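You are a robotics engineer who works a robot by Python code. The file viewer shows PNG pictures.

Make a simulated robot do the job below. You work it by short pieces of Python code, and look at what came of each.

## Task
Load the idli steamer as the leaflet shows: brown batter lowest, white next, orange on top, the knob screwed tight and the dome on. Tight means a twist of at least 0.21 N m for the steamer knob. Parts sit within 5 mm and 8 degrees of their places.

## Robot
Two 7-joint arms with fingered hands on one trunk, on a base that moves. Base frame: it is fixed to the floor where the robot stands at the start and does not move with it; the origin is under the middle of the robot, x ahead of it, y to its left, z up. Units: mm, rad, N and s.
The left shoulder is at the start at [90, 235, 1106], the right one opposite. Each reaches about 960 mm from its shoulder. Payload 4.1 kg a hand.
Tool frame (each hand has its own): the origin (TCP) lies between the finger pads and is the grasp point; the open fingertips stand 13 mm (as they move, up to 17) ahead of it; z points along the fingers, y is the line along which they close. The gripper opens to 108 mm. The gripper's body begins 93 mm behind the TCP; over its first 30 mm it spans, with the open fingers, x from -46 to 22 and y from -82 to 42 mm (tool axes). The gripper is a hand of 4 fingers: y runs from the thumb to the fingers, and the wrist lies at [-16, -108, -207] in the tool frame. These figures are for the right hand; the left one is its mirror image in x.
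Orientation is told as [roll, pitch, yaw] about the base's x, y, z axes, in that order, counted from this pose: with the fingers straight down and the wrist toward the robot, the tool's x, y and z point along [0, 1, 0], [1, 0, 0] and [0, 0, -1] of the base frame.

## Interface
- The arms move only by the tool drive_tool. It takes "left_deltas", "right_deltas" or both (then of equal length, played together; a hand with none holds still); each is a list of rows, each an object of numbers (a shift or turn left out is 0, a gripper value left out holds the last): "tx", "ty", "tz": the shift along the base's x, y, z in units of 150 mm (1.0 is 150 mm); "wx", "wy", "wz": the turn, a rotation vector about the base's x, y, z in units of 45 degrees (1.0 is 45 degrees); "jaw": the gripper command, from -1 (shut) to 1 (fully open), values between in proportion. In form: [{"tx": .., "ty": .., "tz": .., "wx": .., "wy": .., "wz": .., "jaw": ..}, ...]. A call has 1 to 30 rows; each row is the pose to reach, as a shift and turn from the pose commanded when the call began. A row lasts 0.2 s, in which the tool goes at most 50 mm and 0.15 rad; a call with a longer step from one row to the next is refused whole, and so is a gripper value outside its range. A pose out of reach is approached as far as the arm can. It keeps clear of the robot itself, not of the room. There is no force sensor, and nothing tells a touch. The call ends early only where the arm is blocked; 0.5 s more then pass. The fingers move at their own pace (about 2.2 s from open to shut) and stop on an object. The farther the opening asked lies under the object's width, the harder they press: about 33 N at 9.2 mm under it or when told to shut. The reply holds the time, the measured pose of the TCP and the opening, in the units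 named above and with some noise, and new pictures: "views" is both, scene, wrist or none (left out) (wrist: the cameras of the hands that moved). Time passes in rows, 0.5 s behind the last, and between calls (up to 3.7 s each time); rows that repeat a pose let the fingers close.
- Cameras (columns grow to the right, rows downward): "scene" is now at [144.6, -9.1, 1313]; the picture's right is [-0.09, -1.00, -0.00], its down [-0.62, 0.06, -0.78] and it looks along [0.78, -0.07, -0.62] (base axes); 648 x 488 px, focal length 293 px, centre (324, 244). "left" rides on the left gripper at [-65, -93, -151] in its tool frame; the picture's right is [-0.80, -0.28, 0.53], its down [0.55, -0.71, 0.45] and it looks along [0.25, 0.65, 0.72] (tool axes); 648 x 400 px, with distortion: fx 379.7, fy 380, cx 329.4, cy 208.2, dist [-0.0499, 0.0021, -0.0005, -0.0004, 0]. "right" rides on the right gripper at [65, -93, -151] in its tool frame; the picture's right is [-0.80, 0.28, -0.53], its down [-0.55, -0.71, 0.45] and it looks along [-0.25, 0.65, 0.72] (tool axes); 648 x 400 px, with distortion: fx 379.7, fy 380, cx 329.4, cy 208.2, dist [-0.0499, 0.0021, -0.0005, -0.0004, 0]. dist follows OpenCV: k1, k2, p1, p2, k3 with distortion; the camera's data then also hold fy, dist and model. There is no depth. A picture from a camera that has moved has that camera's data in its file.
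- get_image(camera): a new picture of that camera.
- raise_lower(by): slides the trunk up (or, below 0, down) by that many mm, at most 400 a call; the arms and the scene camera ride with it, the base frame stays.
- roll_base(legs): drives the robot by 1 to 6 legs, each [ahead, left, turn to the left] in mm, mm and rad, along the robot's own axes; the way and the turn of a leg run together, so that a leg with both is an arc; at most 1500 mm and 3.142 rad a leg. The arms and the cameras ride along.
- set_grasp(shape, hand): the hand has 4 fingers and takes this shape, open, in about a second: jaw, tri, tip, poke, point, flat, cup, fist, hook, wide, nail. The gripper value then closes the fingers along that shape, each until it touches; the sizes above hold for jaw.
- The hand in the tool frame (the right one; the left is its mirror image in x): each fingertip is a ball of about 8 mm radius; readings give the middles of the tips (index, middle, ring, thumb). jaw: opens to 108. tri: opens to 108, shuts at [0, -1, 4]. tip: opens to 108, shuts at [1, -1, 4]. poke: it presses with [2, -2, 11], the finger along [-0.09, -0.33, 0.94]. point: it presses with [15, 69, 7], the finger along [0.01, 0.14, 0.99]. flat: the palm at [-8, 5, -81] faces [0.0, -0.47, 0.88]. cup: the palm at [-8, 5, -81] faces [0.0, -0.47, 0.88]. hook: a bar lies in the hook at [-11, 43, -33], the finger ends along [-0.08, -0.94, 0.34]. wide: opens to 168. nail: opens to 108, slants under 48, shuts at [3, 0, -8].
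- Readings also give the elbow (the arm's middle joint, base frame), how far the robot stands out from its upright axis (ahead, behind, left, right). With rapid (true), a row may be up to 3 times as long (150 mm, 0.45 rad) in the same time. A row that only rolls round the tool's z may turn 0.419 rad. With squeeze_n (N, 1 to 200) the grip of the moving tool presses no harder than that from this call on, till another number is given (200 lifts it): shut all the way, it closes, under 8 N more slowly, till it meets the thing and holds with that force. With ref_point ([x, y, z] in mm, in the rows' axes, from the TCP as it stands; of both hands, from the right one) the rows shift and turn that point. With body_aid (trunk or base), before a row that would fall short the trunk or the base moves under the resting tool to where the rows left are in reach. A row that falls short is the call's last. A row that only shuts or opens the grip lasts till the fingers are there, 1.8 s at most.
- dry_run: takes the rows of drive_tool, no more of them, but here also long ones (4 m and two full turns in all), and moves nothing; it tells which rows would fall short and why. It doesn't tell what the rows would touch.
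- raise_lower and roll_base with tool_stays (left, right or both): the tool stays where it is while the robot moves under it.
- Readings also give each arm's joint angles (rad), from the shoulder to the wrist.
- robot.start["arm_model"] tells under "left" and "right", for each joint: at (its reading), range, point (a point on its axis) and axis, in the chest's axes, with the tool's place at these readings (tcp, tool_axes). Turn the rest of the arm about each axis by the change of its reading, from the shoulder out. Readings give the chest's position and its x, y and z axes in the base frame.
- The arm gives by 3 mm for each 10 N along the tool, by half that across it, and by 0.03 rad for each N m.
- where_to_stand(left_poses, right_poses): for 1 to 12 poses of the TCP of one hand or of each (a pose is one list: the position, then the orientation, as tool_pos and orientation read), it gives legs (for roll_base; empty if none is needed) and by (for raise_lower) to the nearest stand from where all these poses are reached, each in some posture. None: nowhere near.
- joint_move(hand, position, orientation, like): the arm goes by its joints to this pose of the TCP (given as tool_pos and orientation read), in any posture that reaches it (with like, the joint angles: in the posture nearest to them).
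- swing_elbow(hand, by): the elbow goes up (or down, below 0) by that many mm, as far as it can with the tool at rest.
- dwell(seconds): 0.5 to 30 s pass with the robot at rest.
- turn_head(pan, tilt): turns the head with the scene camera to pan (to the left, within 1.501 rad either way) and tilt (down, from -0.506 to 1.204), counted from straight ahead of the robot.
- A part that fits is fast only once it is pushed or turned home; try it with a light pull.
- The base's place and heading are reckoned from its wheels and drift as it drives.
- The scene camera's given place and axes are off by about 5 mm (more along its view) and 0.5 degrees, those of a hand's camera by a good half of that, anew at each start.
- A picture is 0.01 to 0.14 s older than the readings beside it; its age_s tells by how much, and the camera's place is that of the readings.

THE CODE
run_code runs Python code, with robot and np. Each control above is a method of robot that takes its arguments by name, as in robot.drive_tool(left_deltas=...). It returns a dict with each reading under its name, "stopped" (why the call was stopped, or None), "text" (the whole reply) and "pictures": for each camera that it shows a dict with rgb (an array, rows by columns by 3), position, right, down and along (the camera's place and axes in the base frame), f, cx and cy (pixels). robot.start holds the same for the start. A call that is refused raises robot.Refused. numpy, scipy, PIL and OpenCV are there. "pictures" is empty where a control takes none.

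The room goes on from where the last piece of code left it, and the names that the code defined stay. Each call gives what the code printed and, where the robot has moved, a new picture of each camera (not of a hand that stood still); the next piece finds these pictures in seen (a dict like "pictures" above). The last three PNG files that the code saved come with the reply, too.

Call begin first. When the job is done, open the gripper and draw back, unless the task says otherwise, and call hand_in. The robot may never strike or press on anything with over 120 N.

Request:
begin()

```text
The code runs in /workdir/runs/start0.
clock: 0.0
left_tool_pos: [619.0, 143.9, 1027.5]
left_orientation: [-0.001, 0.003, 0.0]
left_finger_gap: 107.5
left_shape: jaw
left_fingertips: [[-9.0, 60.3, 4.0], [9.9, 62.7, 4.0], [27.9, 61.9, 0.0], [6.7, -60.8, 2.0]]
left_joint angles: [1.187, 0.85, -0.702, 2.178, 0.997, -1.878, 1.274]
left_elbow: [413.0, 439.3, 1063.4]
right_tool_pos: [533.5, -332.6, 1087.0]
right_orientation: [0.0, 0.003, 0.001]
right_finger_gap: 107.6
right_shape: jaw
right_fingertips: [[8.6, 61.1, 4.0], [-10.7, 61.9, 4.1], [-28.6, 62.5, -0.1], [-7.3, -61.3, 2.1]]
right_joint angles: [0.995, 1.442, -0.312, 1.948, -1.726, 1.641, -2.45]
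right_elbow: [245.9, -583.0, 1142.7]
trunk travel left (down, up): [-600.0, 340.0]
robot x, y, heading: [-2.4, -2.9, 0.004]
stands out: [701.0, 289.0, 519.0, 664.0]
chest position: [5.1, -1.9, 1093.2]
chest axes: [[1.0, 0.0, -0.0039], [0.0, 1.0, 0.0009], [0.0039, -0.0009, 1.0]]
head pan, tilt: [-0.089, 0.667]
at 0 s; pictures: scene, right, left
```

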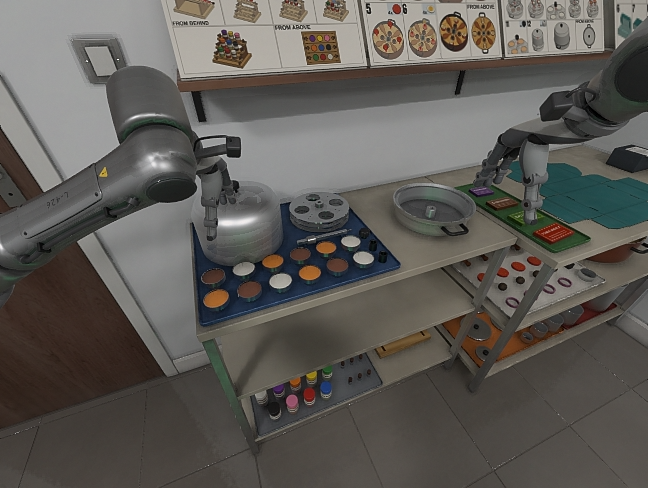

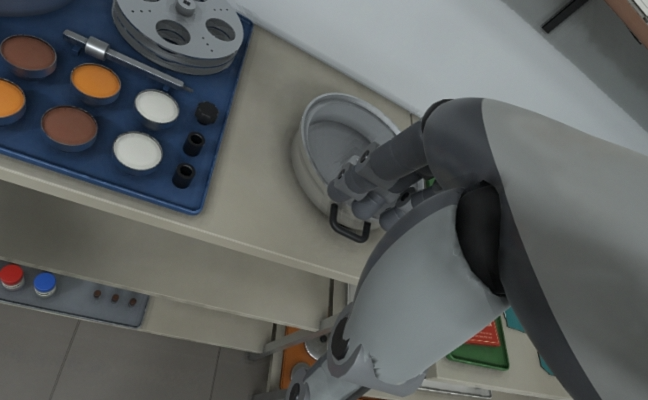

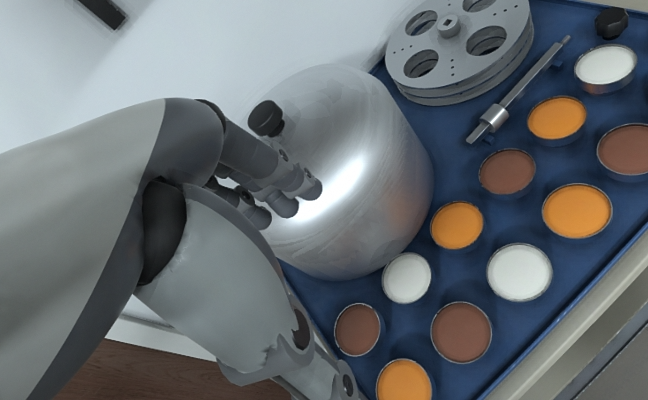

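```python
from PIL import Image
import cv2, json
def save(p, name, scale=1, crop=None):
    im = Image.fromarray(p['rgb'] if isinstance(p,dict) else p)
    if crop: im = im.crop(crop)
    if scale!=1: im = im.resize((int(im.width*scale), int(im.height*scale)), Image.LANCZOS)
    im.save(name)
print({k:(v if k not in('pictures',) else None) for k,v in robot.start.items() if k!='text'})
p=robot.start['pictures']['scene']
print({k:v for k,v in p.items() if k!='rgb'})
save(p,'s0.png',3,(170,160,490,340))
r=robot.turn_head(pan=-0.4,tilt=0.0)
save(r['pictures']['scene'],'s1.png',2)
```

```text
{'stopped': None, 'clock': 0.0, 'left_tool_pos': [619.0, 143.9, 1027.5], 'left_orientation': [-0.001, 0.003, 0.0], 'left_finger_gap': 107.5, 'left_shape': 'jaw', 'left_fingertips': [[-9.0, 60.3, 4.0], [9.9, 62.7, 4.0], [27.9, 61.9, 0.0], [6.7, -60.8, 2.0]], 'left_joint angles': [1.187, 0.85, -0.702, 2.178, 0.997, -1.878, 1.274], 'left_elbow': [413.0, 439.3, 1063.4], 'right_tool_pos': [533.5, -332.6, 1087.0], 'right_orientation': [0.0, 0.003, 0.001], 'right_finger_gap': 107.6, 'right_shape': 'jaw', 'right_fingertips': [[8.6, 61.1, 4.0], [-10.7, 61.9, 4.1], [-28.6, 62.5, -0.1], [-7.3, -61.3, 2.1]], 'right_joint angles': [0.995, 1.442, -0.312, 1.948, -1.726, 1.641, -2.45], 'right_elbow': [245.9, -583.0, 1142.7], 'trunk travel left (down, up)': [-600.0, 340.0], 'robot x, y, heading': [-2.4, -2.9, 0.004], 'stands out': [701.0, 289.0, 519.0, 664.0], 'chest position': [5.1, -1.9, 1093.2], 'chest axes': [[1.0, 0.0, -0.0039], [0.0, 1.0, 0.0009], [0.0039, -0.0009, 1.0]], 'head pan, tilt': [-0.089, 0.667], 'pictures': None, 'arm_model': {'left': {'at': [1.18735, 0.84963, -0.70162, 2.178, 0.99676, -1.87745, 1.27461], 'range': [[-1.15192, 2.96706], [-0.40143, 2.56563], [-2.56563, 2.56563], [0.03491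, 2.51327], [-2.86234, 2.86234], [-2.00713, 2.00713], [-3.00197, 3.00197]], 'point': [[65.7, 166.6, 0.4], [85.8, 236.2, 13.4], [176.7, 304.3, -3.6], [407.7, 441.3, -30.7], [443.0, 347.8, 15.9], [501.3, 162.4, 145.7], [534.6, 162.4, 102.0]], 'axis': [[0.0012, -0.9556, -0.2947], [0.3707, -0.2733, 0.8876], [-0.7914, -0.5932, 0.1479], [0.1319, -0.402, -0.9061], [-0.0387, 0.9113, -0.41], [-0.7601, -0.2932, -0.58], [-0.6067, 0.0005, 0.7949]], 'slides': [False, False, False, False, False, False, False], 'tcp': [610.8, 146.0, -60.5], 'tool_axes': [[-0.0008, 1.0, -0.0012], [1.0, 0.0008, 0.0062], [0.0062, -0.0012, -1.0]]}, 'right': {'at': [0.99536, 1.44129, -0.31154, 1.94814, -1.72613, 1.64113, -2.45062], 'range': [[-1.15192, 2.96706], [-0.40143, 2.56563], [-2.56563, 2.56563], [0.03491, 2.51327], [-2.86234, 2.86234], [-2.00713, 2.00713], [-3.00197, 3.00197]], 'point': [[65.7, -164.7, 0.7], [83.9, -235.4, 10.3], [124.0, -342.8, 16.6], [241.3, -583.7, 49.5], [320.2, -540.2, 113.0], [414.7, -347.2, 204.9], [448.1, -347.2, 161.2]], 'axis': [[-0.0012, -0.9551, 0.2964], [-0.541, -0.2486, -0.8034], [0.3491, -0.9355, 0.0544], [-0.5624, -0.1627, 0.8107], [0.5682, 0.6363, 0.5219], [-0.5066, 0.7702, -0.3876], [0.607, -0.0006, -0.7947]], 'slides': [False, False, False, False, False, False, False], 'tcp': [524.3, -331.1, -1.3], 'tool_axes': [[-0.0001, 1.0, -0.0008], [1.0, 0.0001, 0.0066], [0.0066, -0.0008, -1.0]]}}}
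{'position': array([ 144.6,   -9.1, 1313. ]), 'right': array([-8.870e-02, -9.961e-01, -5.000e-04]), 'down': array([-0.6188,  0.0555, -0.7836]), 'along': array([ 0.7805, -0.0692, -0.6213]), 'f': 292.7, 'cx': 324.0, 'cy': 244.0, 'age_s': 0.043}
at 1 s; pictures: scene, s0.png, s1.png
```

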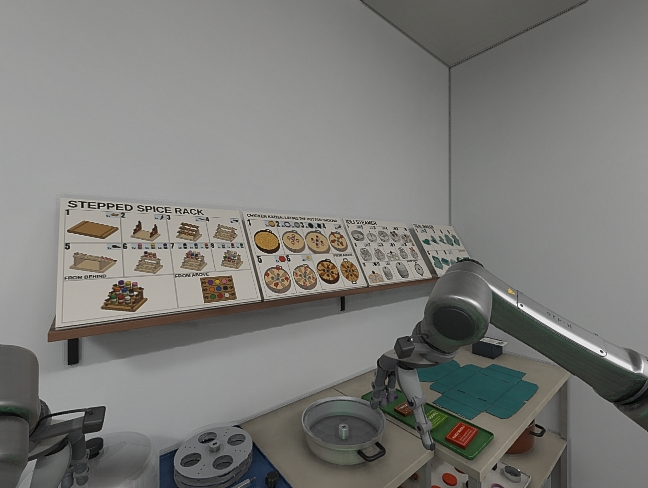

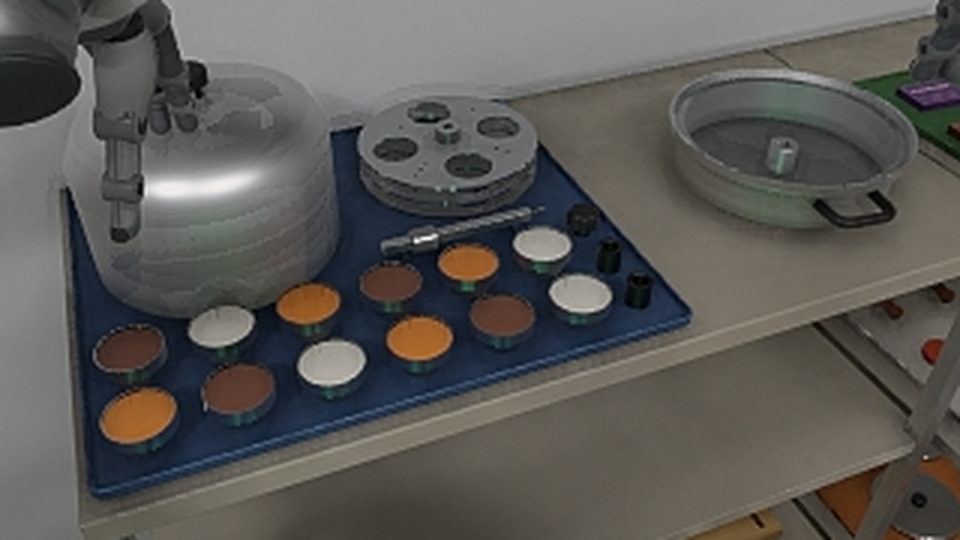

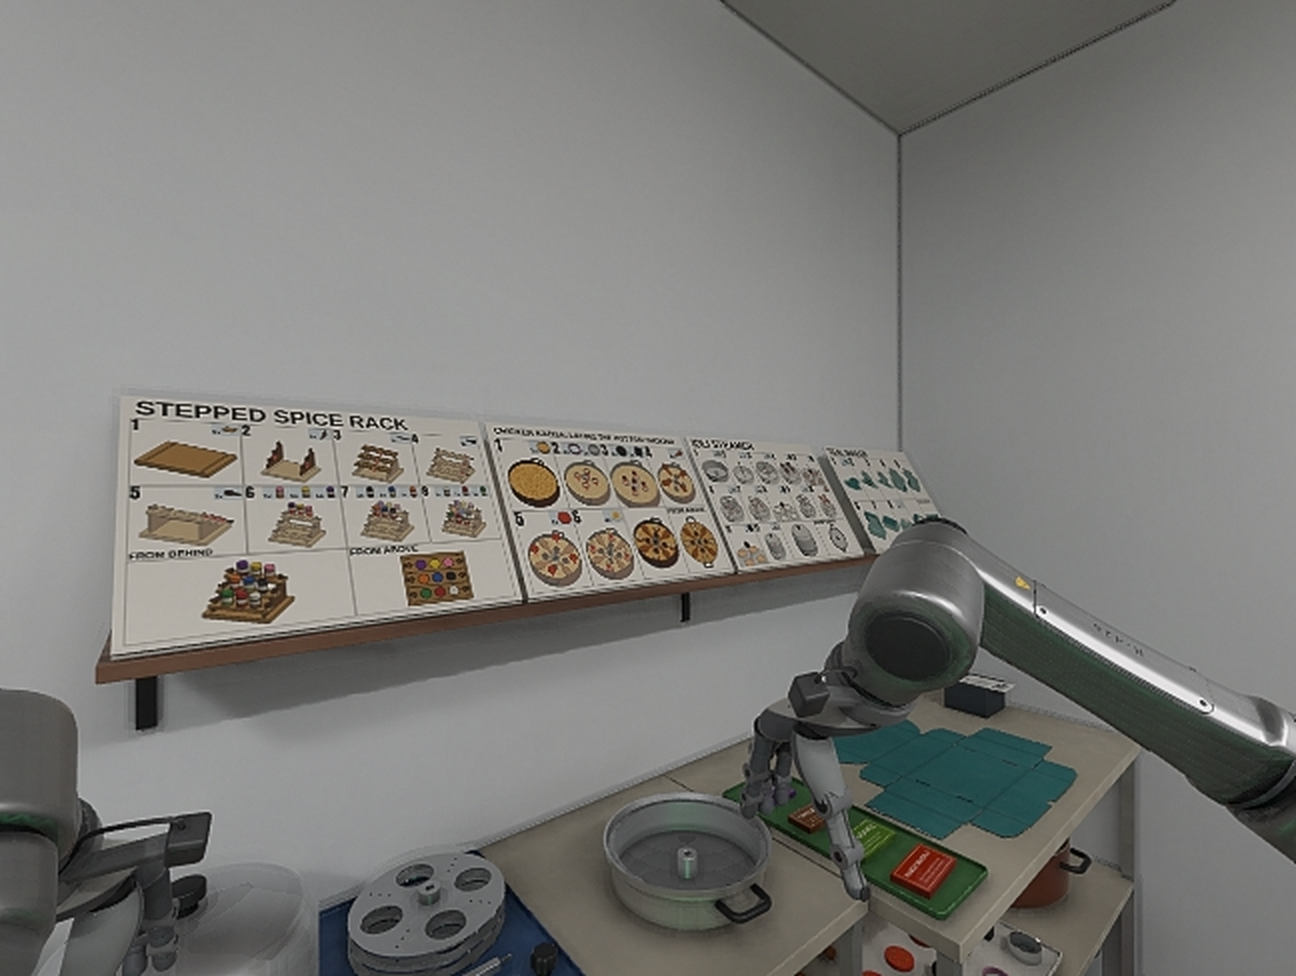

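```python
from scipy.spatial.transform import Rotation as Rot
np.set_printoptions(precision=1,suppress=True,linewidth=150)
def ray(p,u,v):
    if 'dist' in p:
        K=np.array([[p['f'],0,p['cx']],[0,p.get('fy',p['f']),p['cy']],[0,0,1]])
        x,y=cv2.undistortPoints(np.array([[[u,v]]],float),K,np.array(p['dist'],float))[0,0]
    else:
        x,y=(u-p['cx'])/p['f'],(v-p['cy'])/p['f']
    d=np.array(p['right'])*x+np.array(p['down'])*y+np.array(p['along'])
    return np.array(p['position'],float),d/np.linalg.norm(d)
def onz(p,u,v,z):
    o,d=ray(p,u,v); return o+d*(z-o[2])/d[2]
def proj(p,X):
    X=np.atleast_2d(np.array(X,float))-np.array(p['position'])
    x=X@np.array(p['right']);y=X@np.array(p['down']);z=X@np.array(p['along'])
    x=x/z;y=y/z
    if 'dist' in p:
        k1,k2,p1,p2,k3=p['dist']; r2=x*x+y*y; s=1+k1*r2+k2*r2**2+k3*r2**3
        x,y=x*s+2*p1*x*y+p2*(r2+2*x*x), y*s+p1*(r2+2*y*y)+2*p2*x*y
    return np.squeeze(np.stack([x*p['f']+p['cx'],y*p.get('fy',p['f'])+p['cy']],-1))
def tri(*obs):
    A=np.zeros((3,3));b=np.zeros(3);rs=[]
    for p,u,v in obs:
        o,d=ray(p,u,v);M=np.eye(3)-np.outer(d,d);A+=M;b+=M@o;rs.append((o,M))
    X=np.linalg.solve(A,b)
    return X,[round(float(np.linalg.norm(M@(X-o))),1) for o,M in rs]
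S0=robot.start['pictures']
print({k:v for k,v in S0['left'].items() if k!='rgb'})
sc,L,R=S0['scene'],S0['left'],S0['right']
print('white cup back',tri((sc,350.5,241.5),(L,605,64),(R,157,106)))
print('orange cup',tri((sc,326,247.5),(L,557,117),(R,95,80)))
print('plate hub',tri((sc,319,203),(L,449,22),(R,186,4)))
print('knob',tri((sc,364,231),(L,612,19),(R,206,110)))
print('cup',tri((sc,216,298),(L,404,385)))
for uv in [(200,326),(400,267),(196,334),(517,238),(340,193),(431,211)]:
    print(uv,onz(sc,*uv,760))
S1=r['pictures']['scene']
```

```text
{'position': array([ 526.1,   79.2, 1177.7]), 'right': array([-0.3, -0.8, -0.5]), 'down': array([-0.7,  0.5, -0.4]), 'along': array([ 0.6,  0.2, -0.7]), 'f': 379.7, 'cx': 329.4, 'cy': 208.2, 'fy': 380.0, 'dist': array([-0.,  0., -0., -0.,  0.]), 'model': 'radial', 'age_s': 0.036}
white cup back (array([ 794.6, -137. ,  812.5]), [11.2, 6.5, 6.6])
orange cup (array([770.1, -64.3, 815.5]), [11.4, 6.2, 7.0])
plate hub (array([975.2, -61.2, 839.7]), [14.4, 7.7, 7.2])
knob (array([ 843.9, -185.8,  809.6]), [10.5, 6.2, 6.0])
cup (array([623.4, 205.9, 789.2]), [3.7, 3.7])
(200, 326) [568.7 233.2 760. ]
(400, 267) [ 718.5 -271.   760. ]
(196, 334) [548.1 236.9 760. ]
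(517, 238) [ 815.5 -673.1  760. ]
(340, 193) [1152.4 -161.2  760. ]
(431, 211) [ 992.9 -465.1  760. ]
at 1 s; pictures: none, as the robot has not moved
```

```python
print(tri((sc,201,121),(L,118,22)))
print(tri((sc,459,94),(R,547,29)))
n=np.array([0.96,0.282,0]);vv=np.array([-0.282,0.96,0])
def onplane(p,u,v,nrm,d):
    o,r_=ray(p,u,v);return o+r_*(d-o@nrm)/(r_@nrm)
for uv in [(343,219),(411,223),(432,276),(368,285)]:
    for d in (1000,1080):
        X=onplane(S1,*uv,n,d);print(uv,d,X,X@vv)
save(S1,'s1.png',6,(330,205,470,295))
```

```text
(array([ 852.6,  202.4, 1123.1]), [3.0, 3.0])
(array([1142.5, -538.3, 1115.1]), [10.3, 10.3])
(343, 219) 1000 [1209.4 -571.  1471.1] -889.2307250797621
(343, 219) 1080 [1307.1 -619.8 1479.8] -963.6257951264059
(411, 223) 1000 [ 1342.1 -1022.9  1474.7] -1360.445781959268
(411, 223) 1080 [ 1452.  -1113.   1483.7] -1477.9701186880625
(432, 276) 1000 [ 1398.1 -1213.4  1190.8] -1559.1442012116574
(432, 276) 1080 [ 1513.  -1321.   1173.8] -1694.8549625636563
(368, 285) 1000 [1251.7 -715.1 1188.8] -1039.4678717241147
(368, 285) 1080 [1353.3 -777.1 1171.6] -1127.6138138377487
at 1 s; pictures: s1.png
```

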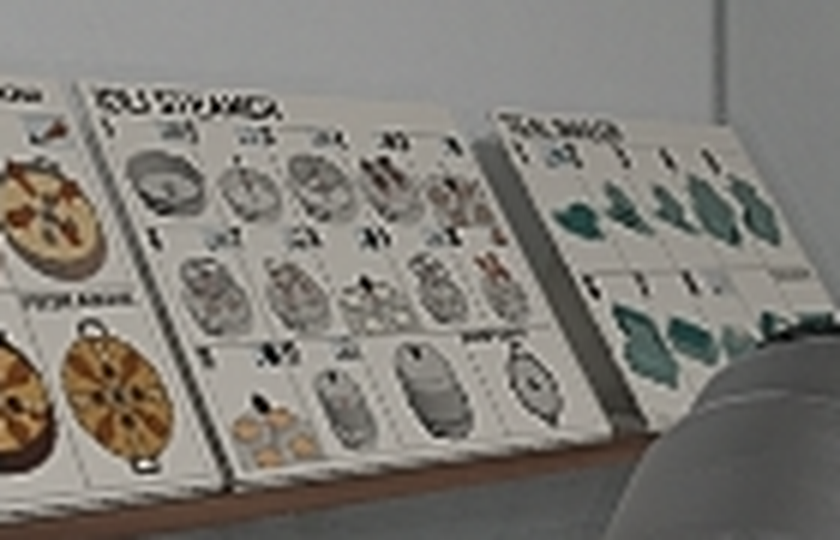

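```python
r=robot.raise_lower(by=120)
r=robot.turn_head(pan=-1.2,tilt=0.8)
save(r['pictures']['scene'],'s1.png',1.5)
r=robot.turn_head(pan=-0.5,tilt=1.1)
print(r['text'])
```

```text
clock: 6.5
left_tool_pos: [619.8, 144.2, 1147.4]
left_orientation: [0.001, 0.004, 0.0]
left_finger_gap: 107.5
left_shape: jaw
left_fingertips: [[-9.0, 60.3, 4.0], [9.9, 62.7, 4.0], [27.9, 61.9, 0.0], [6.7, -60.8, 2.0]]
left_joint angles: [1.187, 0.848, -0.702, 2.18, 0.997, -1.88, 1.274]
left_elbow: [408.4, 439.7, 1177.3]
right_tool_pos: [534.2, -334.0, 1206.7]
right_orientation: [0.0, 0.003, 0.001]
right_finger_gap: 107.6
right_shape: jaw
right_fingertips: [[8.6, 61.1, 4.0], [-10.7, 61.9, 4.1], [-28.6, 62.5, -0.1], [-7.3, -61.3, 2.1]]
right_joint angles: [0.991, 1.44, -0.307, 1.948, -1.726, 1.642, -2.45]
right_elbow: [248.2, -584.2, 1261.0]
trunk travel left (down, up): [-720.0, 220.0]
robot x, y, heading: [-2.4, -2.9, 0.004]
stands out: [701.0, 289.0, 518.0, 664.0]
chest position: [4.9, -1.2, 1213.8]
chest axes: [[1.0, 0.0, -0.0039], [0.0, 1.0, 0.0009], [0.0039, -0.0009, 1.0]]
head pan, tilt: [-0.497, 1.101]
at 7 s; pictures: scene, right, left, s1.png
```

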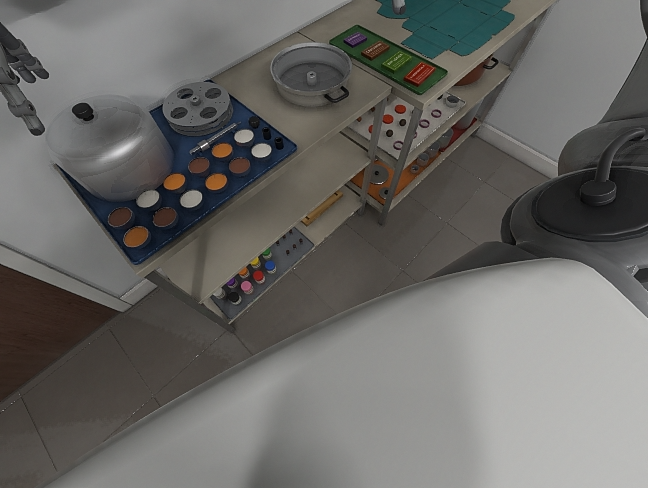

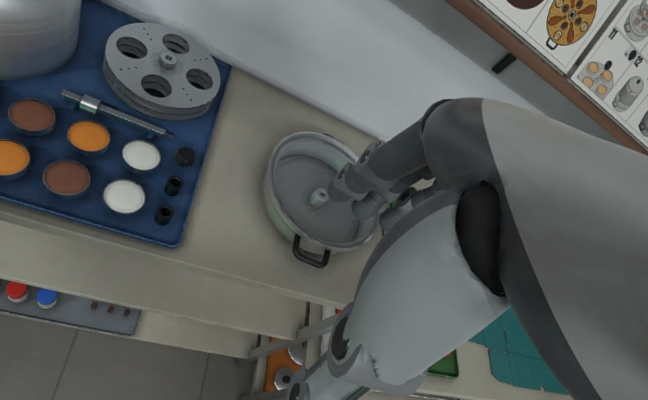

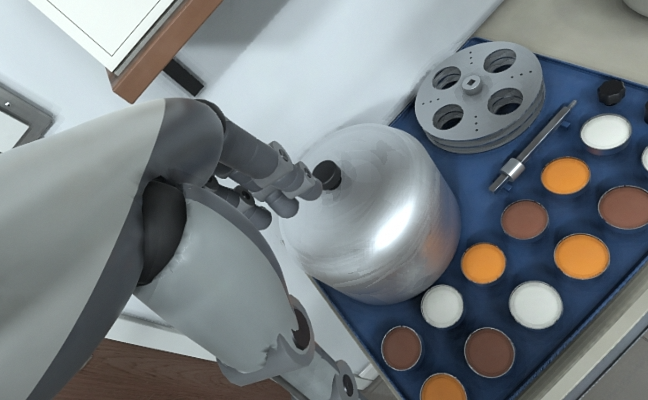

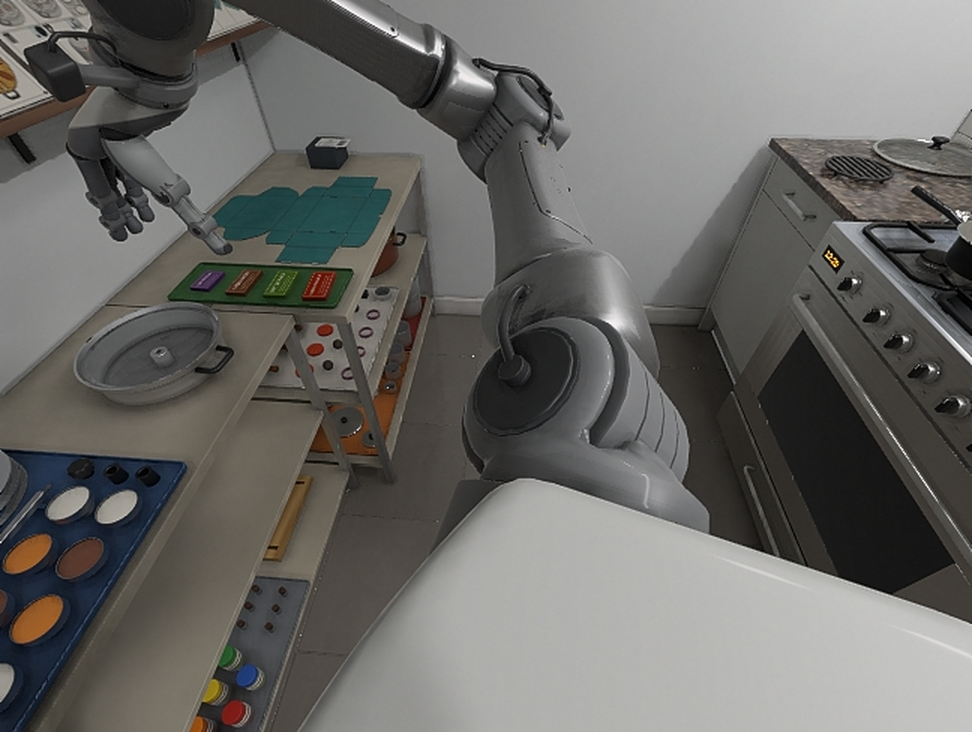

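```python
r=robot.turn_head(pan=-1.2,tilt=0.8);S2=r['pictures']['scene']
def uvz(X): return np.array([X@n,X@vv,X[2]])
for nm,uv,z in [('stove floor',(467,219),0),('t2 leg',(260,320),0),('t1leg',(236,324),0),('wall',(300,210),0),('stove top',(556,148),900),('stove top2',(648,216),900),('t2 corner',(234,208),780),('t2 far',(281,104),780),('t1c',(197,210),780)]:
    print(nm,uvz(onz(S2,*uv,z)))
R0=np.array([[0,1,0],[1,0,0],[0,0,-1.]]).T
def rpy2R(o): return Rot.from_euler('xyz',o).as_matrix()@R0
def R2rpy(Rm): return Rot.from_matrix(Rm@R0.T).as_euler('xyz')
last={}
CMD={}
def note(r):
    last.clear();last.update(r);return r
def meas(h): return np.array(last[h+'_tool_pos']),rpy2R(last[h+'_orientation'])
def sync(h=None):
    for k in ([h] if h else ['left','right']): CMD[k]=meas(k)
note(r);sync()
def mkrows(h,wps,step=45,astep=0.14,start=None):
    # wps: list of (pos,R,jaw); returns list of absolute poses
    p,Rm=start or CMD[h];out=[]
    for w in wps:
        q=p if w[0] is None else np.array(w[0],float);Q=Rm if w[1] is None else w[1];j=w[2] if len(w)>2 else None
        st=w[3] if len(w)>3 else step
        rv=Rot.from_matrix(Q@Rm.T).as_rotvec()
        N=max(1,int(np.ceil(max(np.linalg.norm(q-p)/st,np.linalg.norm(rv)/astep)-1e-9)))
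        for i in range(1,N+1): out.append((p+(q-p)*i/N,Rot.from_rotvec(rv*i/N).as_matrix()@Rm,j))
        p,Rm=q,Q
    return out
def torows(h,poses):
    p0,Rm0=CMD[h];rows=[]
    for p,Rm,j in poses:
        d=(p-p0)/150;w=Rot.from_matrix(Rm@Rm0.T).as_rotvec()/(np.pi/4)
        row=dict(tx=float(d[0]),ty=float(d[1]),tz=float(d[2]),wx=float(w[0]),wy=float(w[1]),wz=float(w[2]))
        if j is not None: row['jaw']=float(j)
        rows.append(row)
    return rows
def play(h,poses,views='none',**kw):
    for i in range(0,len(poses),30):
        ch=poses[i:i+30]
        r=robot.drive_tool(**{h+'_deltas':torows(h,ch)},views=views if i+30>=len(poses) else 'none',**kw);note(r)
        CMD[h]=(ch[-1][0],ch[-1][1])
        if r['stopped']:
            print('STOPPED',r['stopped']);sync(h);return r
    return r
def go(h,*wps,views='none',step=45,astep=0.14,**kw):
    return play(h,mkrows(h,wps,step,astep),views,**kw)
def st(h):
    p,Rm=meas(h);c,C=CMD[h]
    print(h,'pos',p,'err',p-c,'rot err(deg)',np.degrees(Rot.from_matrix(Rm@C.T).as_rotvec()),'gap',last[h+'_finger_gap'],'q',last[h+'_joint angles'],'elbow',last[h+'_elbow'])
def dry(h,*wps):
    poses=mkrows(h,wps,step=1e4,astep=10)
    r=robot.dry_run(**{h+'_deltas':torows(h,poses)});print(r['text']);return r
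```

```text
stove floor [ -862.8 -1822.9     0. ]
t2 leg [ 466.6 -875.7    0. ]
t1leg [ 588.7 -841.5    0. ]
wall [  381.8 -1819.1     0. ]
stove top [ -705.1 -1165.9   900. ]
stove top2 [-779.3 -789.   900. ]
t2 corner [ 434.2 -867.4  780. ]
t2 far [  444.9 -1804.9   780. ]
t1c [ 557.4 -845.8  780. ]
at 8 s; pictures: scene
```

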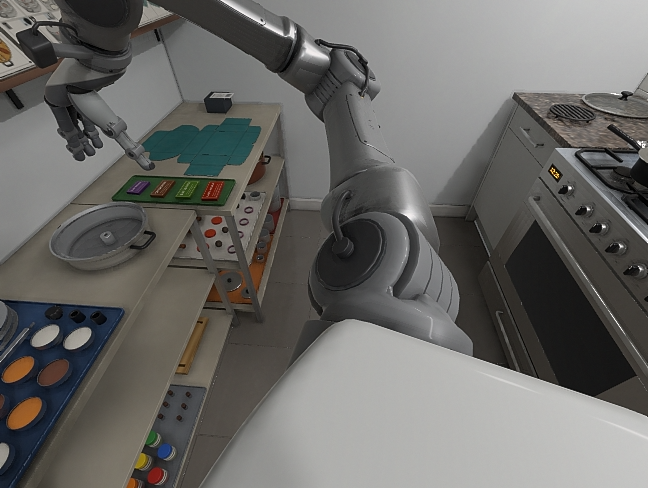

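```python
r=note(robot.turn_head(pan=-0.2,tilt=0.3))
r=note(robot.roll_base(legs=[[0,0,0.282],[0,-850,0]]));print(r['text']);sync()
save(r['pictures']['scene'],'s1.png',2)
```

```text
clock: 15.1
left_tool_pos: [785.2, -522.3, 1148.2]
left_orientation: [0.004, 0.005, 0.266]
left_finger_gap: 107.5
left_shape: jaw
left_fingertips: [[-9.0, 60.3, 4.0], [9.9, 62.7, 4.0], [27.9, 61.9, 0.0], [6.7, -60.8, 2.0]]
left_joint angles: [1.183, 0.852, -0.7, 2.18, 0.997, -1.878, 1.274]
left_elbow: [509.1, -287.1, 1180.1]
right_tool_pos: [828.7, -1005.4, 1206.9]
right_orientation: [0.003, 0.002, 0.266]
right_finger_gap: 107.6
right_shape: jaw
right_fingertips: [[8.6, 61.1, 4.0], [-10.7, 61.9, 4.1], [-28.6, 62.5, -0.1], [-7.3, -61.3, 2.1]]
right_joint angles: [0.995, 1.438, -0.309, 1.95, -1.728, 1.646, -2.449]
right_elbow: [618.6, -1322.5, 1258.3]
trunk travel left (down, up): [-721.0, 219.0]
robot x, y, heading: [231.7, -822.3, 0.263]
stands out: [701.0, 289.0, 517.0, 665.0]
chest position: [233.5, -823.2, 1213.2]
chest axes: [[0.965, 0.2621, -0.0039], [-0.2621, 0.965, 0.0025], [0.0044, -0.0014, 1.0]]
head pan, tilt: [-0.202, 0.298]
at 15 s; pictures: scene, right, left, s1.png
```

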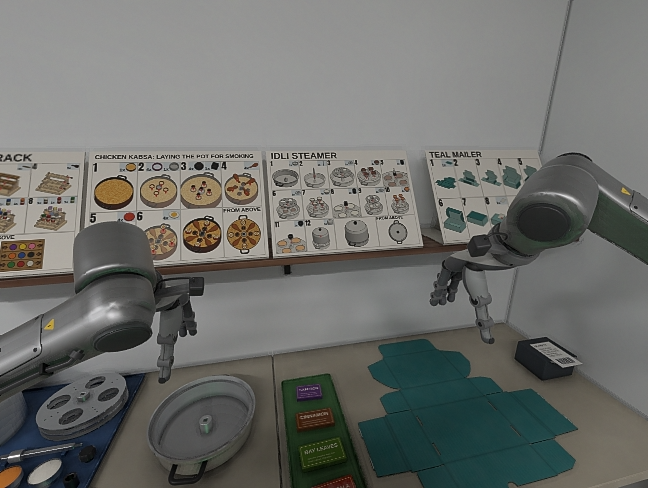

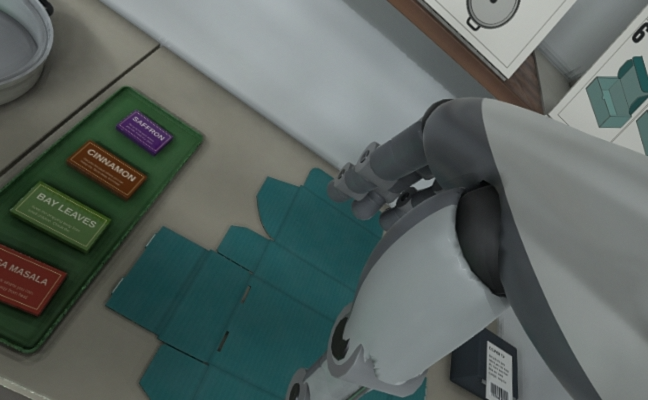

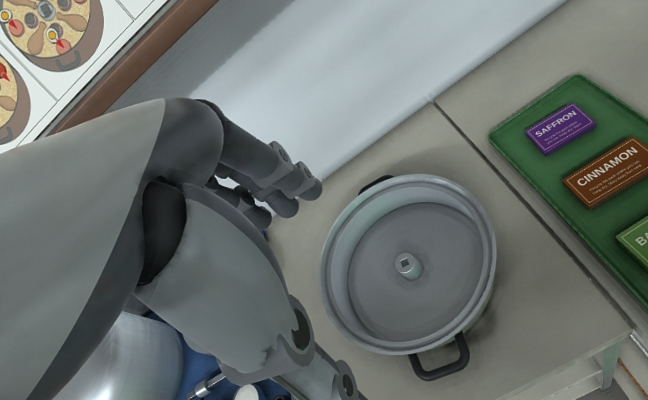

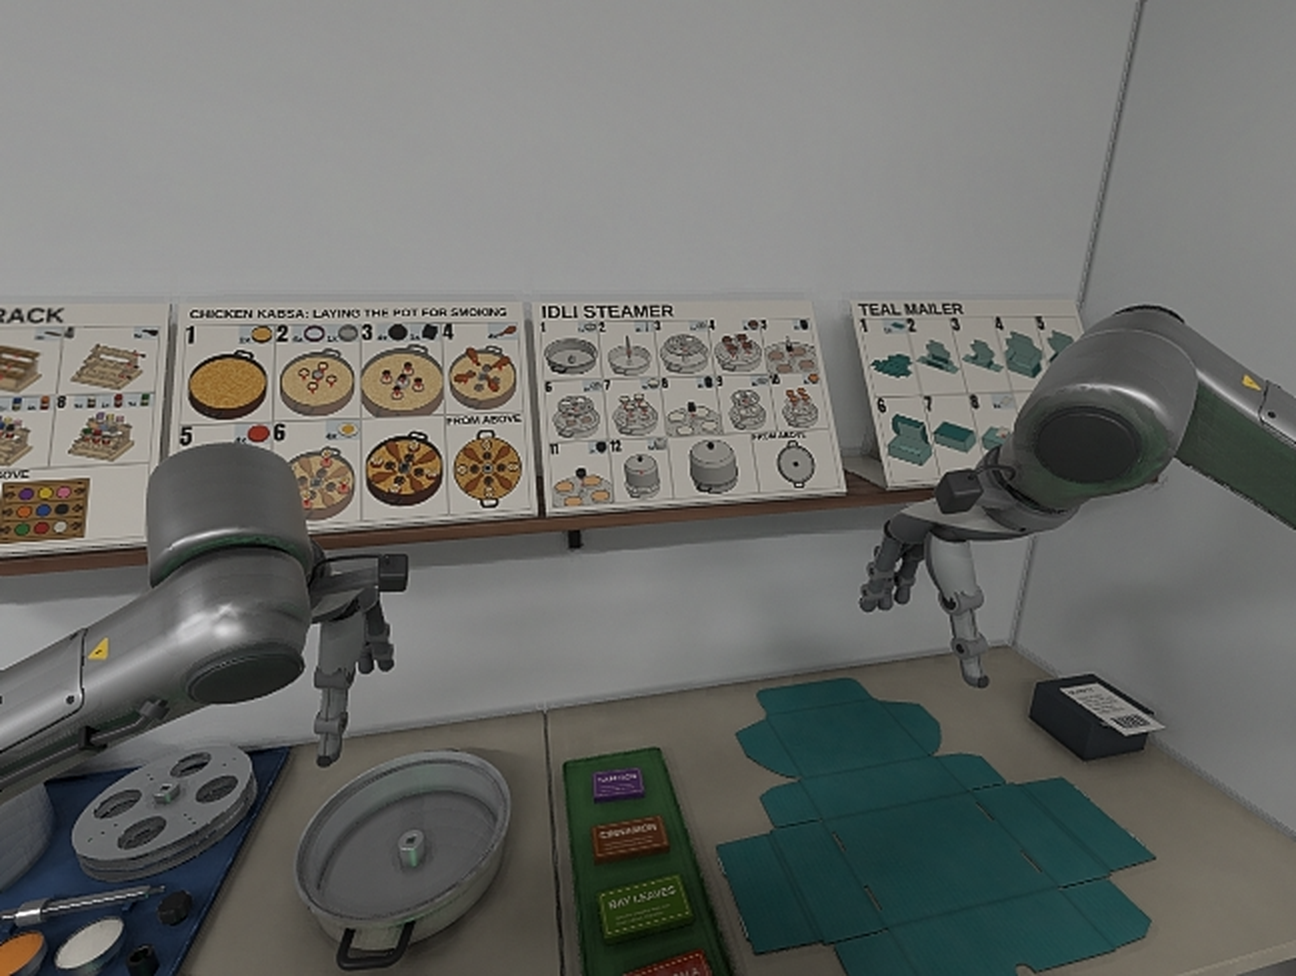

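```python
S3=seen['scene']
cs=[]
for a,b in [((343,219),(266,150.5)),((405,223),(406,150.5)),((432,277),(423.5,247)),((368,286),(272.5,258))]:
    X,e=tri((S1,*a),(S3,*b));print(X,uvz(X),e);cs.append(X)
CAM={'right':(np.array([65,-93,-151.]),np.array([[-0.80,0.28,-0.53],[-0.55,-0.71,0.45],[-0.25,0.65,0.72]]).T),
     'left':(np.array([-65,-93,-151.]),np.array([[-0.80,-0.28,0.53],[0.55,-0.71,0.45],[0.25,0.65,0.72]]).T)}
for h in CAM:
    p=seen[h];P,Rm=meas(h)
    C=Rm.T@np.array([p['right'],p['down'],p['along']]).T
    CAM[h]=(Rm.T@(p['position']-P),C);print(CAM[h][0]);print(np.round(C,3).tolist())
def fakecam(h,P,Rm):
    c,C=CAM[h];M=Rm@C
    return dict(position=P+Rm@c,right=M[:,0],down=M[:,1],along=M[:,2],f=379.7,fy=380,cx=329.4,cy=208.2,dist=np.array([-0.0499,0.0021,-0.0005,-0.0004,0]))
```

```text
[1239.9 -586.3 1473.9] [1025.  -912.5 1473.9] [0.0, 0.0]
[ 1364.  -1002.8  1474.6] [ 1026.6 -1347.3  1474.6] [0.9, 0.9]
[ 1213.3 -1043.4  1208.4] [  870.5 -1343.8  1208.4] [5.3, 5.3]
[1097.4 -622.7 1206.7] [ 877.9 -907.2 1206.7] [4.5, 4.5]
[  65.3  -94.2 -150.4]
[[-0.799, -0.547, -0.25], [0.282, -0.708, 0.648], [-0.532, 0.447, 0.719]]
[ -65.1  -91.8 -150.2]
[[-0.799, 0.548, 0.248], [-0.281, -0.705, 0.651], [0.532, 0.45, 0.717]]
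at 15 s; pictures: none, as the robot has not moved
```

```python
def W(u,v,z): return n*u+vv*v+np.array([0,0,z])
HD=0.286
def aim(h,X,dist,Rm,pix):
    fc=fakecam(h,np.zeros(3),Rm);o,d=ray(fc,*pix)
    return np.array(X)-d*dist-o
Rm=rpy2R([0,-0.46,HD])
P=aim('right',W(950,-1128,1341),370,Rm,(190,170));print(uvz(P))
dry('right',(P,Rm))
note(robot.raise_lower(by=100));sync()
r=go('right',(CMD['right'][0]+[0,0,100],None),(P,Rm,-1),views='wrist');st('right')
save(r['pictures']['right'],'s1.png',2.5,(0,0,480,400))
```

```text
[  778.1 -1229.2  1423.2]
every row is in reach
right fingertips at the last pose, as now bent (base frame): [[1143.0, -934.0, 1447.0], [1149.0, -952.0, 1448.0], [1152.0, -970.0, 1452.0], [1042.0, -980.0, 1395.0]]
right pos [1090.7 -961.8 1424.6] err [-1.7 -2.2  1.4] rot err(deg) [-0.1 -0.3 -0.1] gap 38.5 q [1.347, 1.147, -0.529, 1.265, -2.063, 1.176, -2.843] elbow [707.4, -1219.9, 1379.6]
at 20 s; pictures: scene, right, left, s1.png
```

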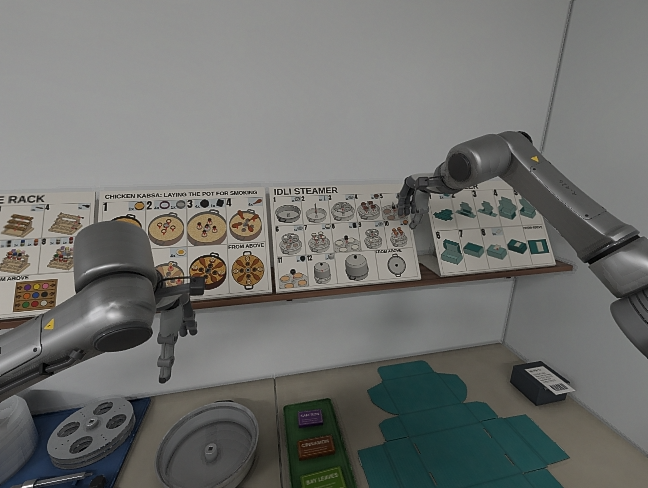

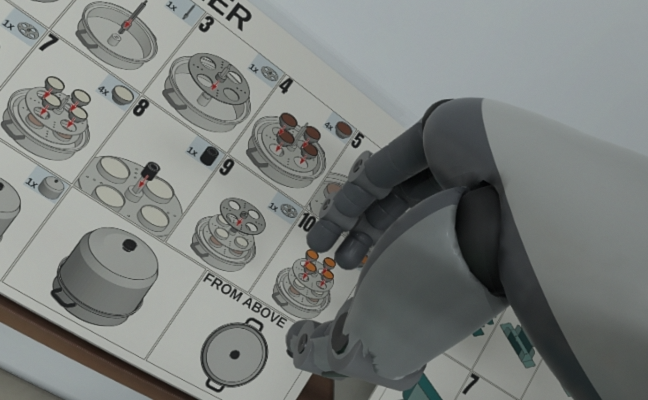

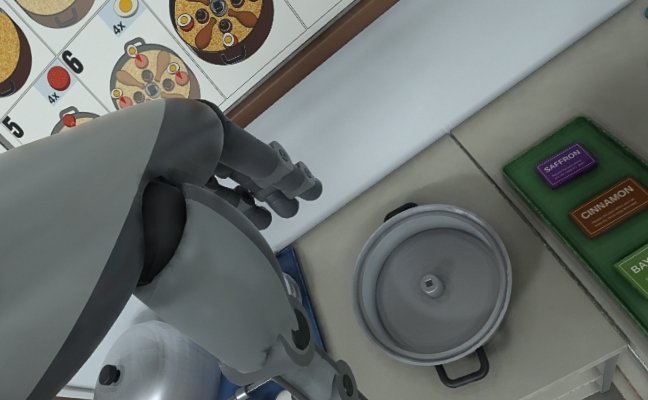

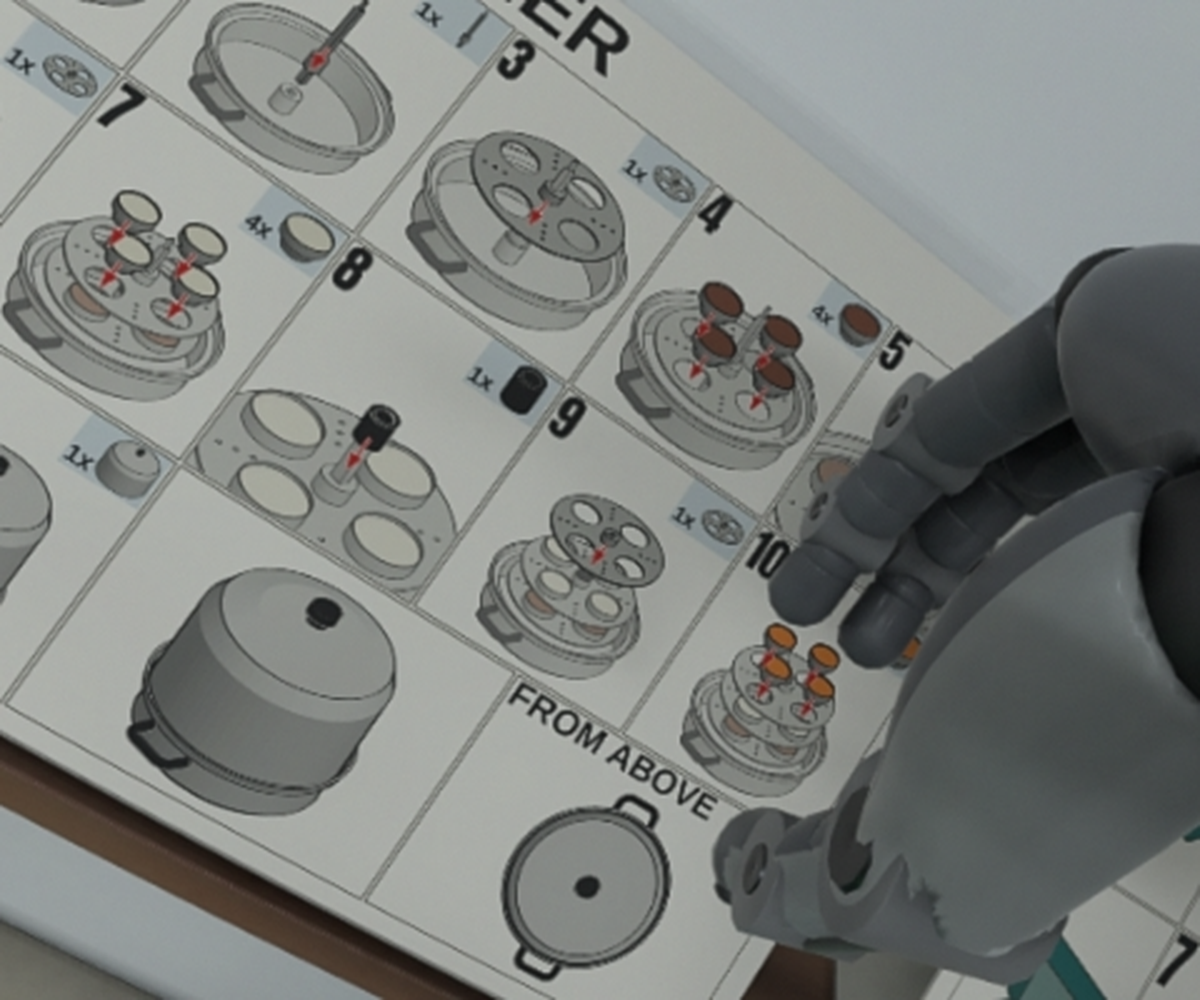

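```python
def rectify(p,O,ex,ey,w,h,s):
    xs,ys=np.meshgrid(np.arange(int(w*s))/s,np.arange(int(h*s))/s)
    X=O+xs[...,None]*ex+ys[...,None]*ey
    uv=proj(p,X.reshape(-1,3)).reshape(xs.shape+(2,)).astype(np.float32)
    return cv2.remap(p['rgb'],uv[...,0],uv[...,1],cv2.INTER_CUBIC)
O=W(1025,-890,1474);ey=(W(874,0,1207)-W(1025,0,1474));ey/=np.linalg.norm(ey)
r=go('right',(aim('right',W(950,-1010,1341),350,Rm,(200,170)),Rm));p=robot.get_image(camera='right')['pictures']['right']
save(rectify(p,O,-vv,ey,300,320,3.5),'a.png')
r=go('right',(aim('right',W(980,-1260,1395),340,Rm,(200,170)),Rm));p=robot.get_image(camera='right')['pictures']['right']
save(rectify(p,O-vv*180,-vv,ey,300,250,4),'b.png')
```

```text
at 25 s; pictures: scene, right, a.png, b.png
```

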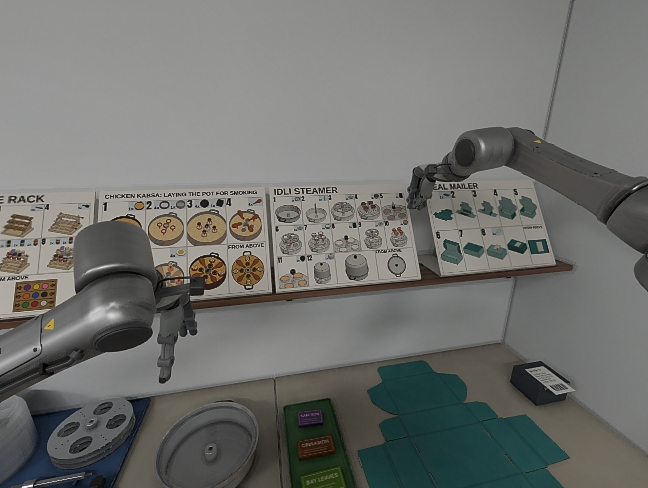

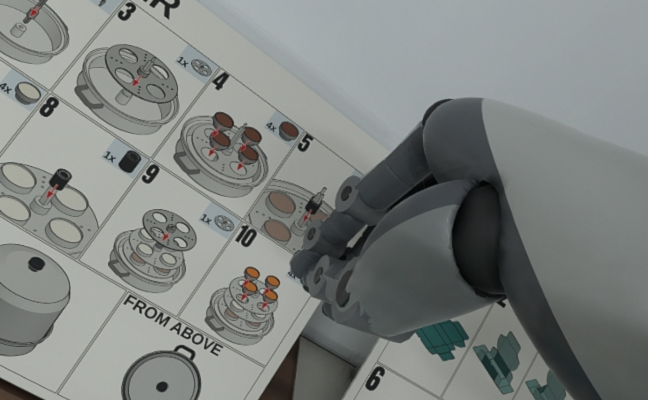

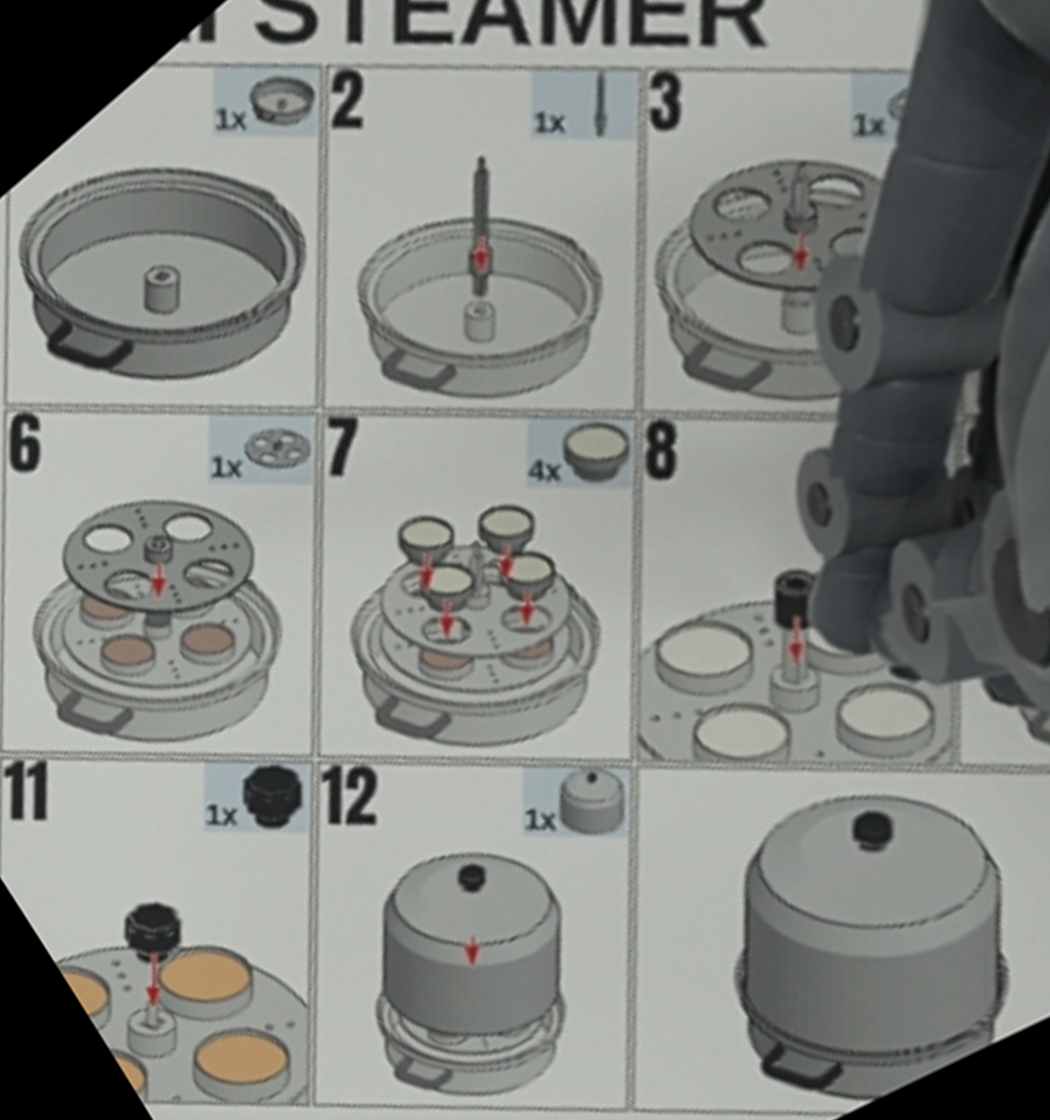

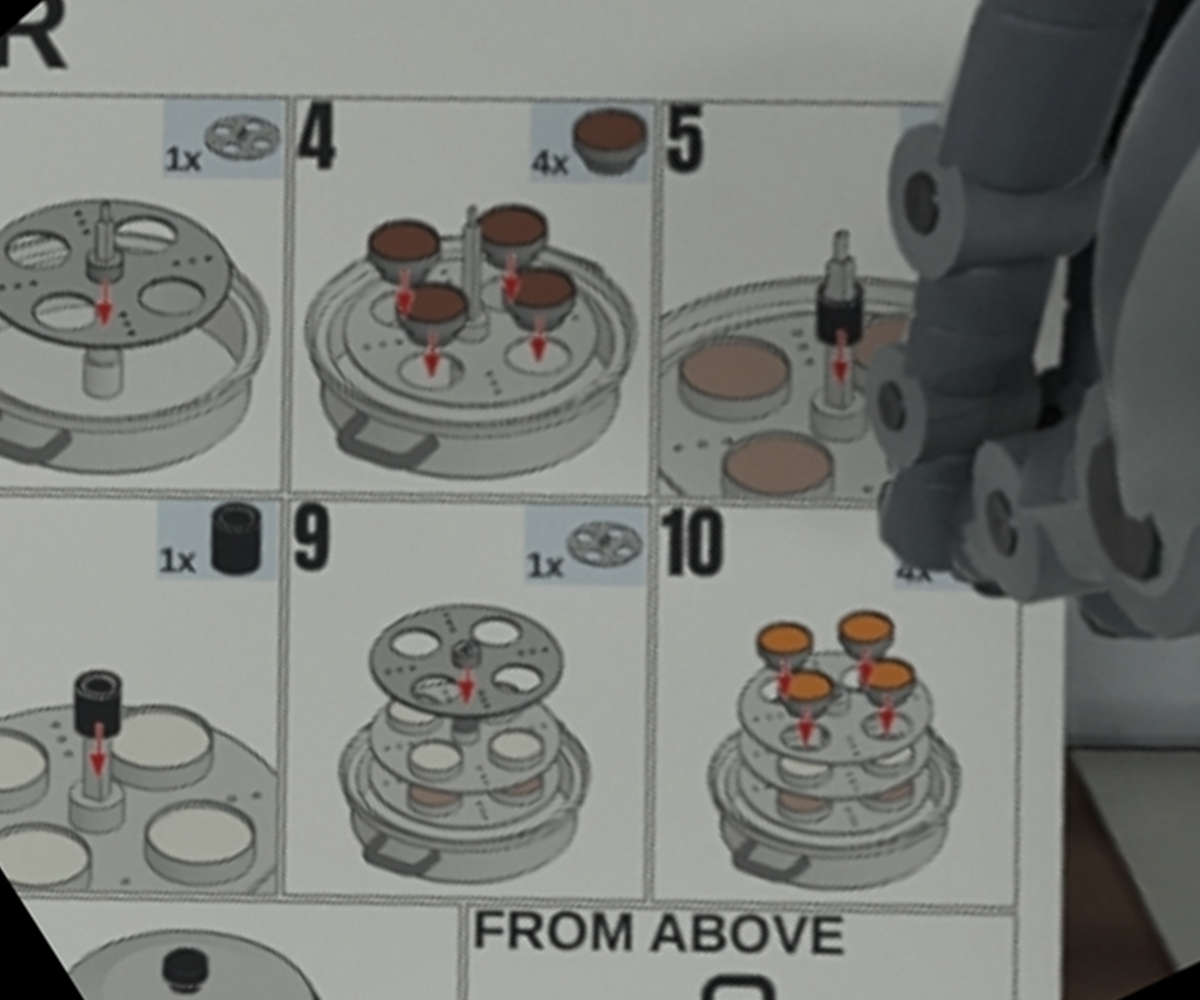

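```python
Rd=rpy2R([0,0,0.266])
go('right',(W(600,-1200,1400),None,1),(W(520,-1150,1300),Rd,1));st('right')
go('left',(W(520,-640,1300),Rd,1));st('left')
r=note(robot.turn_head(pan=0,tilt=0.7))
r=note(robot.roll_base(legs=[[0,400,0.02]]));print(r['text']);sync()
save(r['pictures']['scene'],'s1.png',2)
```

```text
right pos [ 785.9 -882.3 1286.3] err [-37.6  75.1 -13.7] rot err(deg) [-0.1 -0.4 -0.2] gap 105.2 q [1.834, 1.403, -1.335, 2.101, -1.665, 1.354, -1.991] elbow [638.5, -1257.3, 1492.2]
left pos [ 678.4 -467.  1299.9] err [-1.3  0.8 -0.1] rot err(deg) [-0.   0.2 -0.1] gap 107.8 q [1.246, 1.265, -0.616, 2.436, 1.367, -1.756, 1.363] elbow [392.7, -214.0, 1372.3]
clock: 33.3
left_tool_pos: [567.9, -79.2, 1302.2]
left_orientation: [0.001, 0.003, 0.279]
left_finger_gap: 107.8
left_shape: jaw
left_fingertips: [[-9.0, 60.3, 4.0], [9.9, 62.7, 4.0], [27.9, 61.9, 0.0], [6.7, -60.8, 2.0]]
left_joint angles: [1.248, 1.267, -0.614, 2.436, 1.37, -1.758, 1.363]
left_elbow: [279.4, 169.4, 1371.0]
right_tool_pos: [683.8, -495.2, 1286.4]
right_orientation: [-0.001, -0.005, 0.275]
right_finger_gap: 105.2
right_shape: jaw
right_fingertips: [[8.8, 61.3, 3.6], [-10.0, 62.7, 4.3], [-26.9, 62.5, -0.2], [-8.1, -60.5, 1.8]]
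right_joint angles: [1.831, 1.401, -1.333, 2.096, -1.667, 1.354, -1.995]
right_elbow: [537.3, -867.7, 1493.0]
trunk travel left (down, up): [-820.0, 120.0]
robot x, y, heading: [121.2, -439.4, 0.284]
stands out: [610.0, 289.0, 613.0, 604.0]
chest position: [126.7, -440.5, 1312.4]
chest axes: [[0.9613, 0.2754, -0.0039], [-0.2754, 0.9613, 0.0022], [0.0044, -0.001, 1.0]]
head pan, tilt: [0.0, 0.698]
at 33 s; pictures: scene, right, left, s1.png
```

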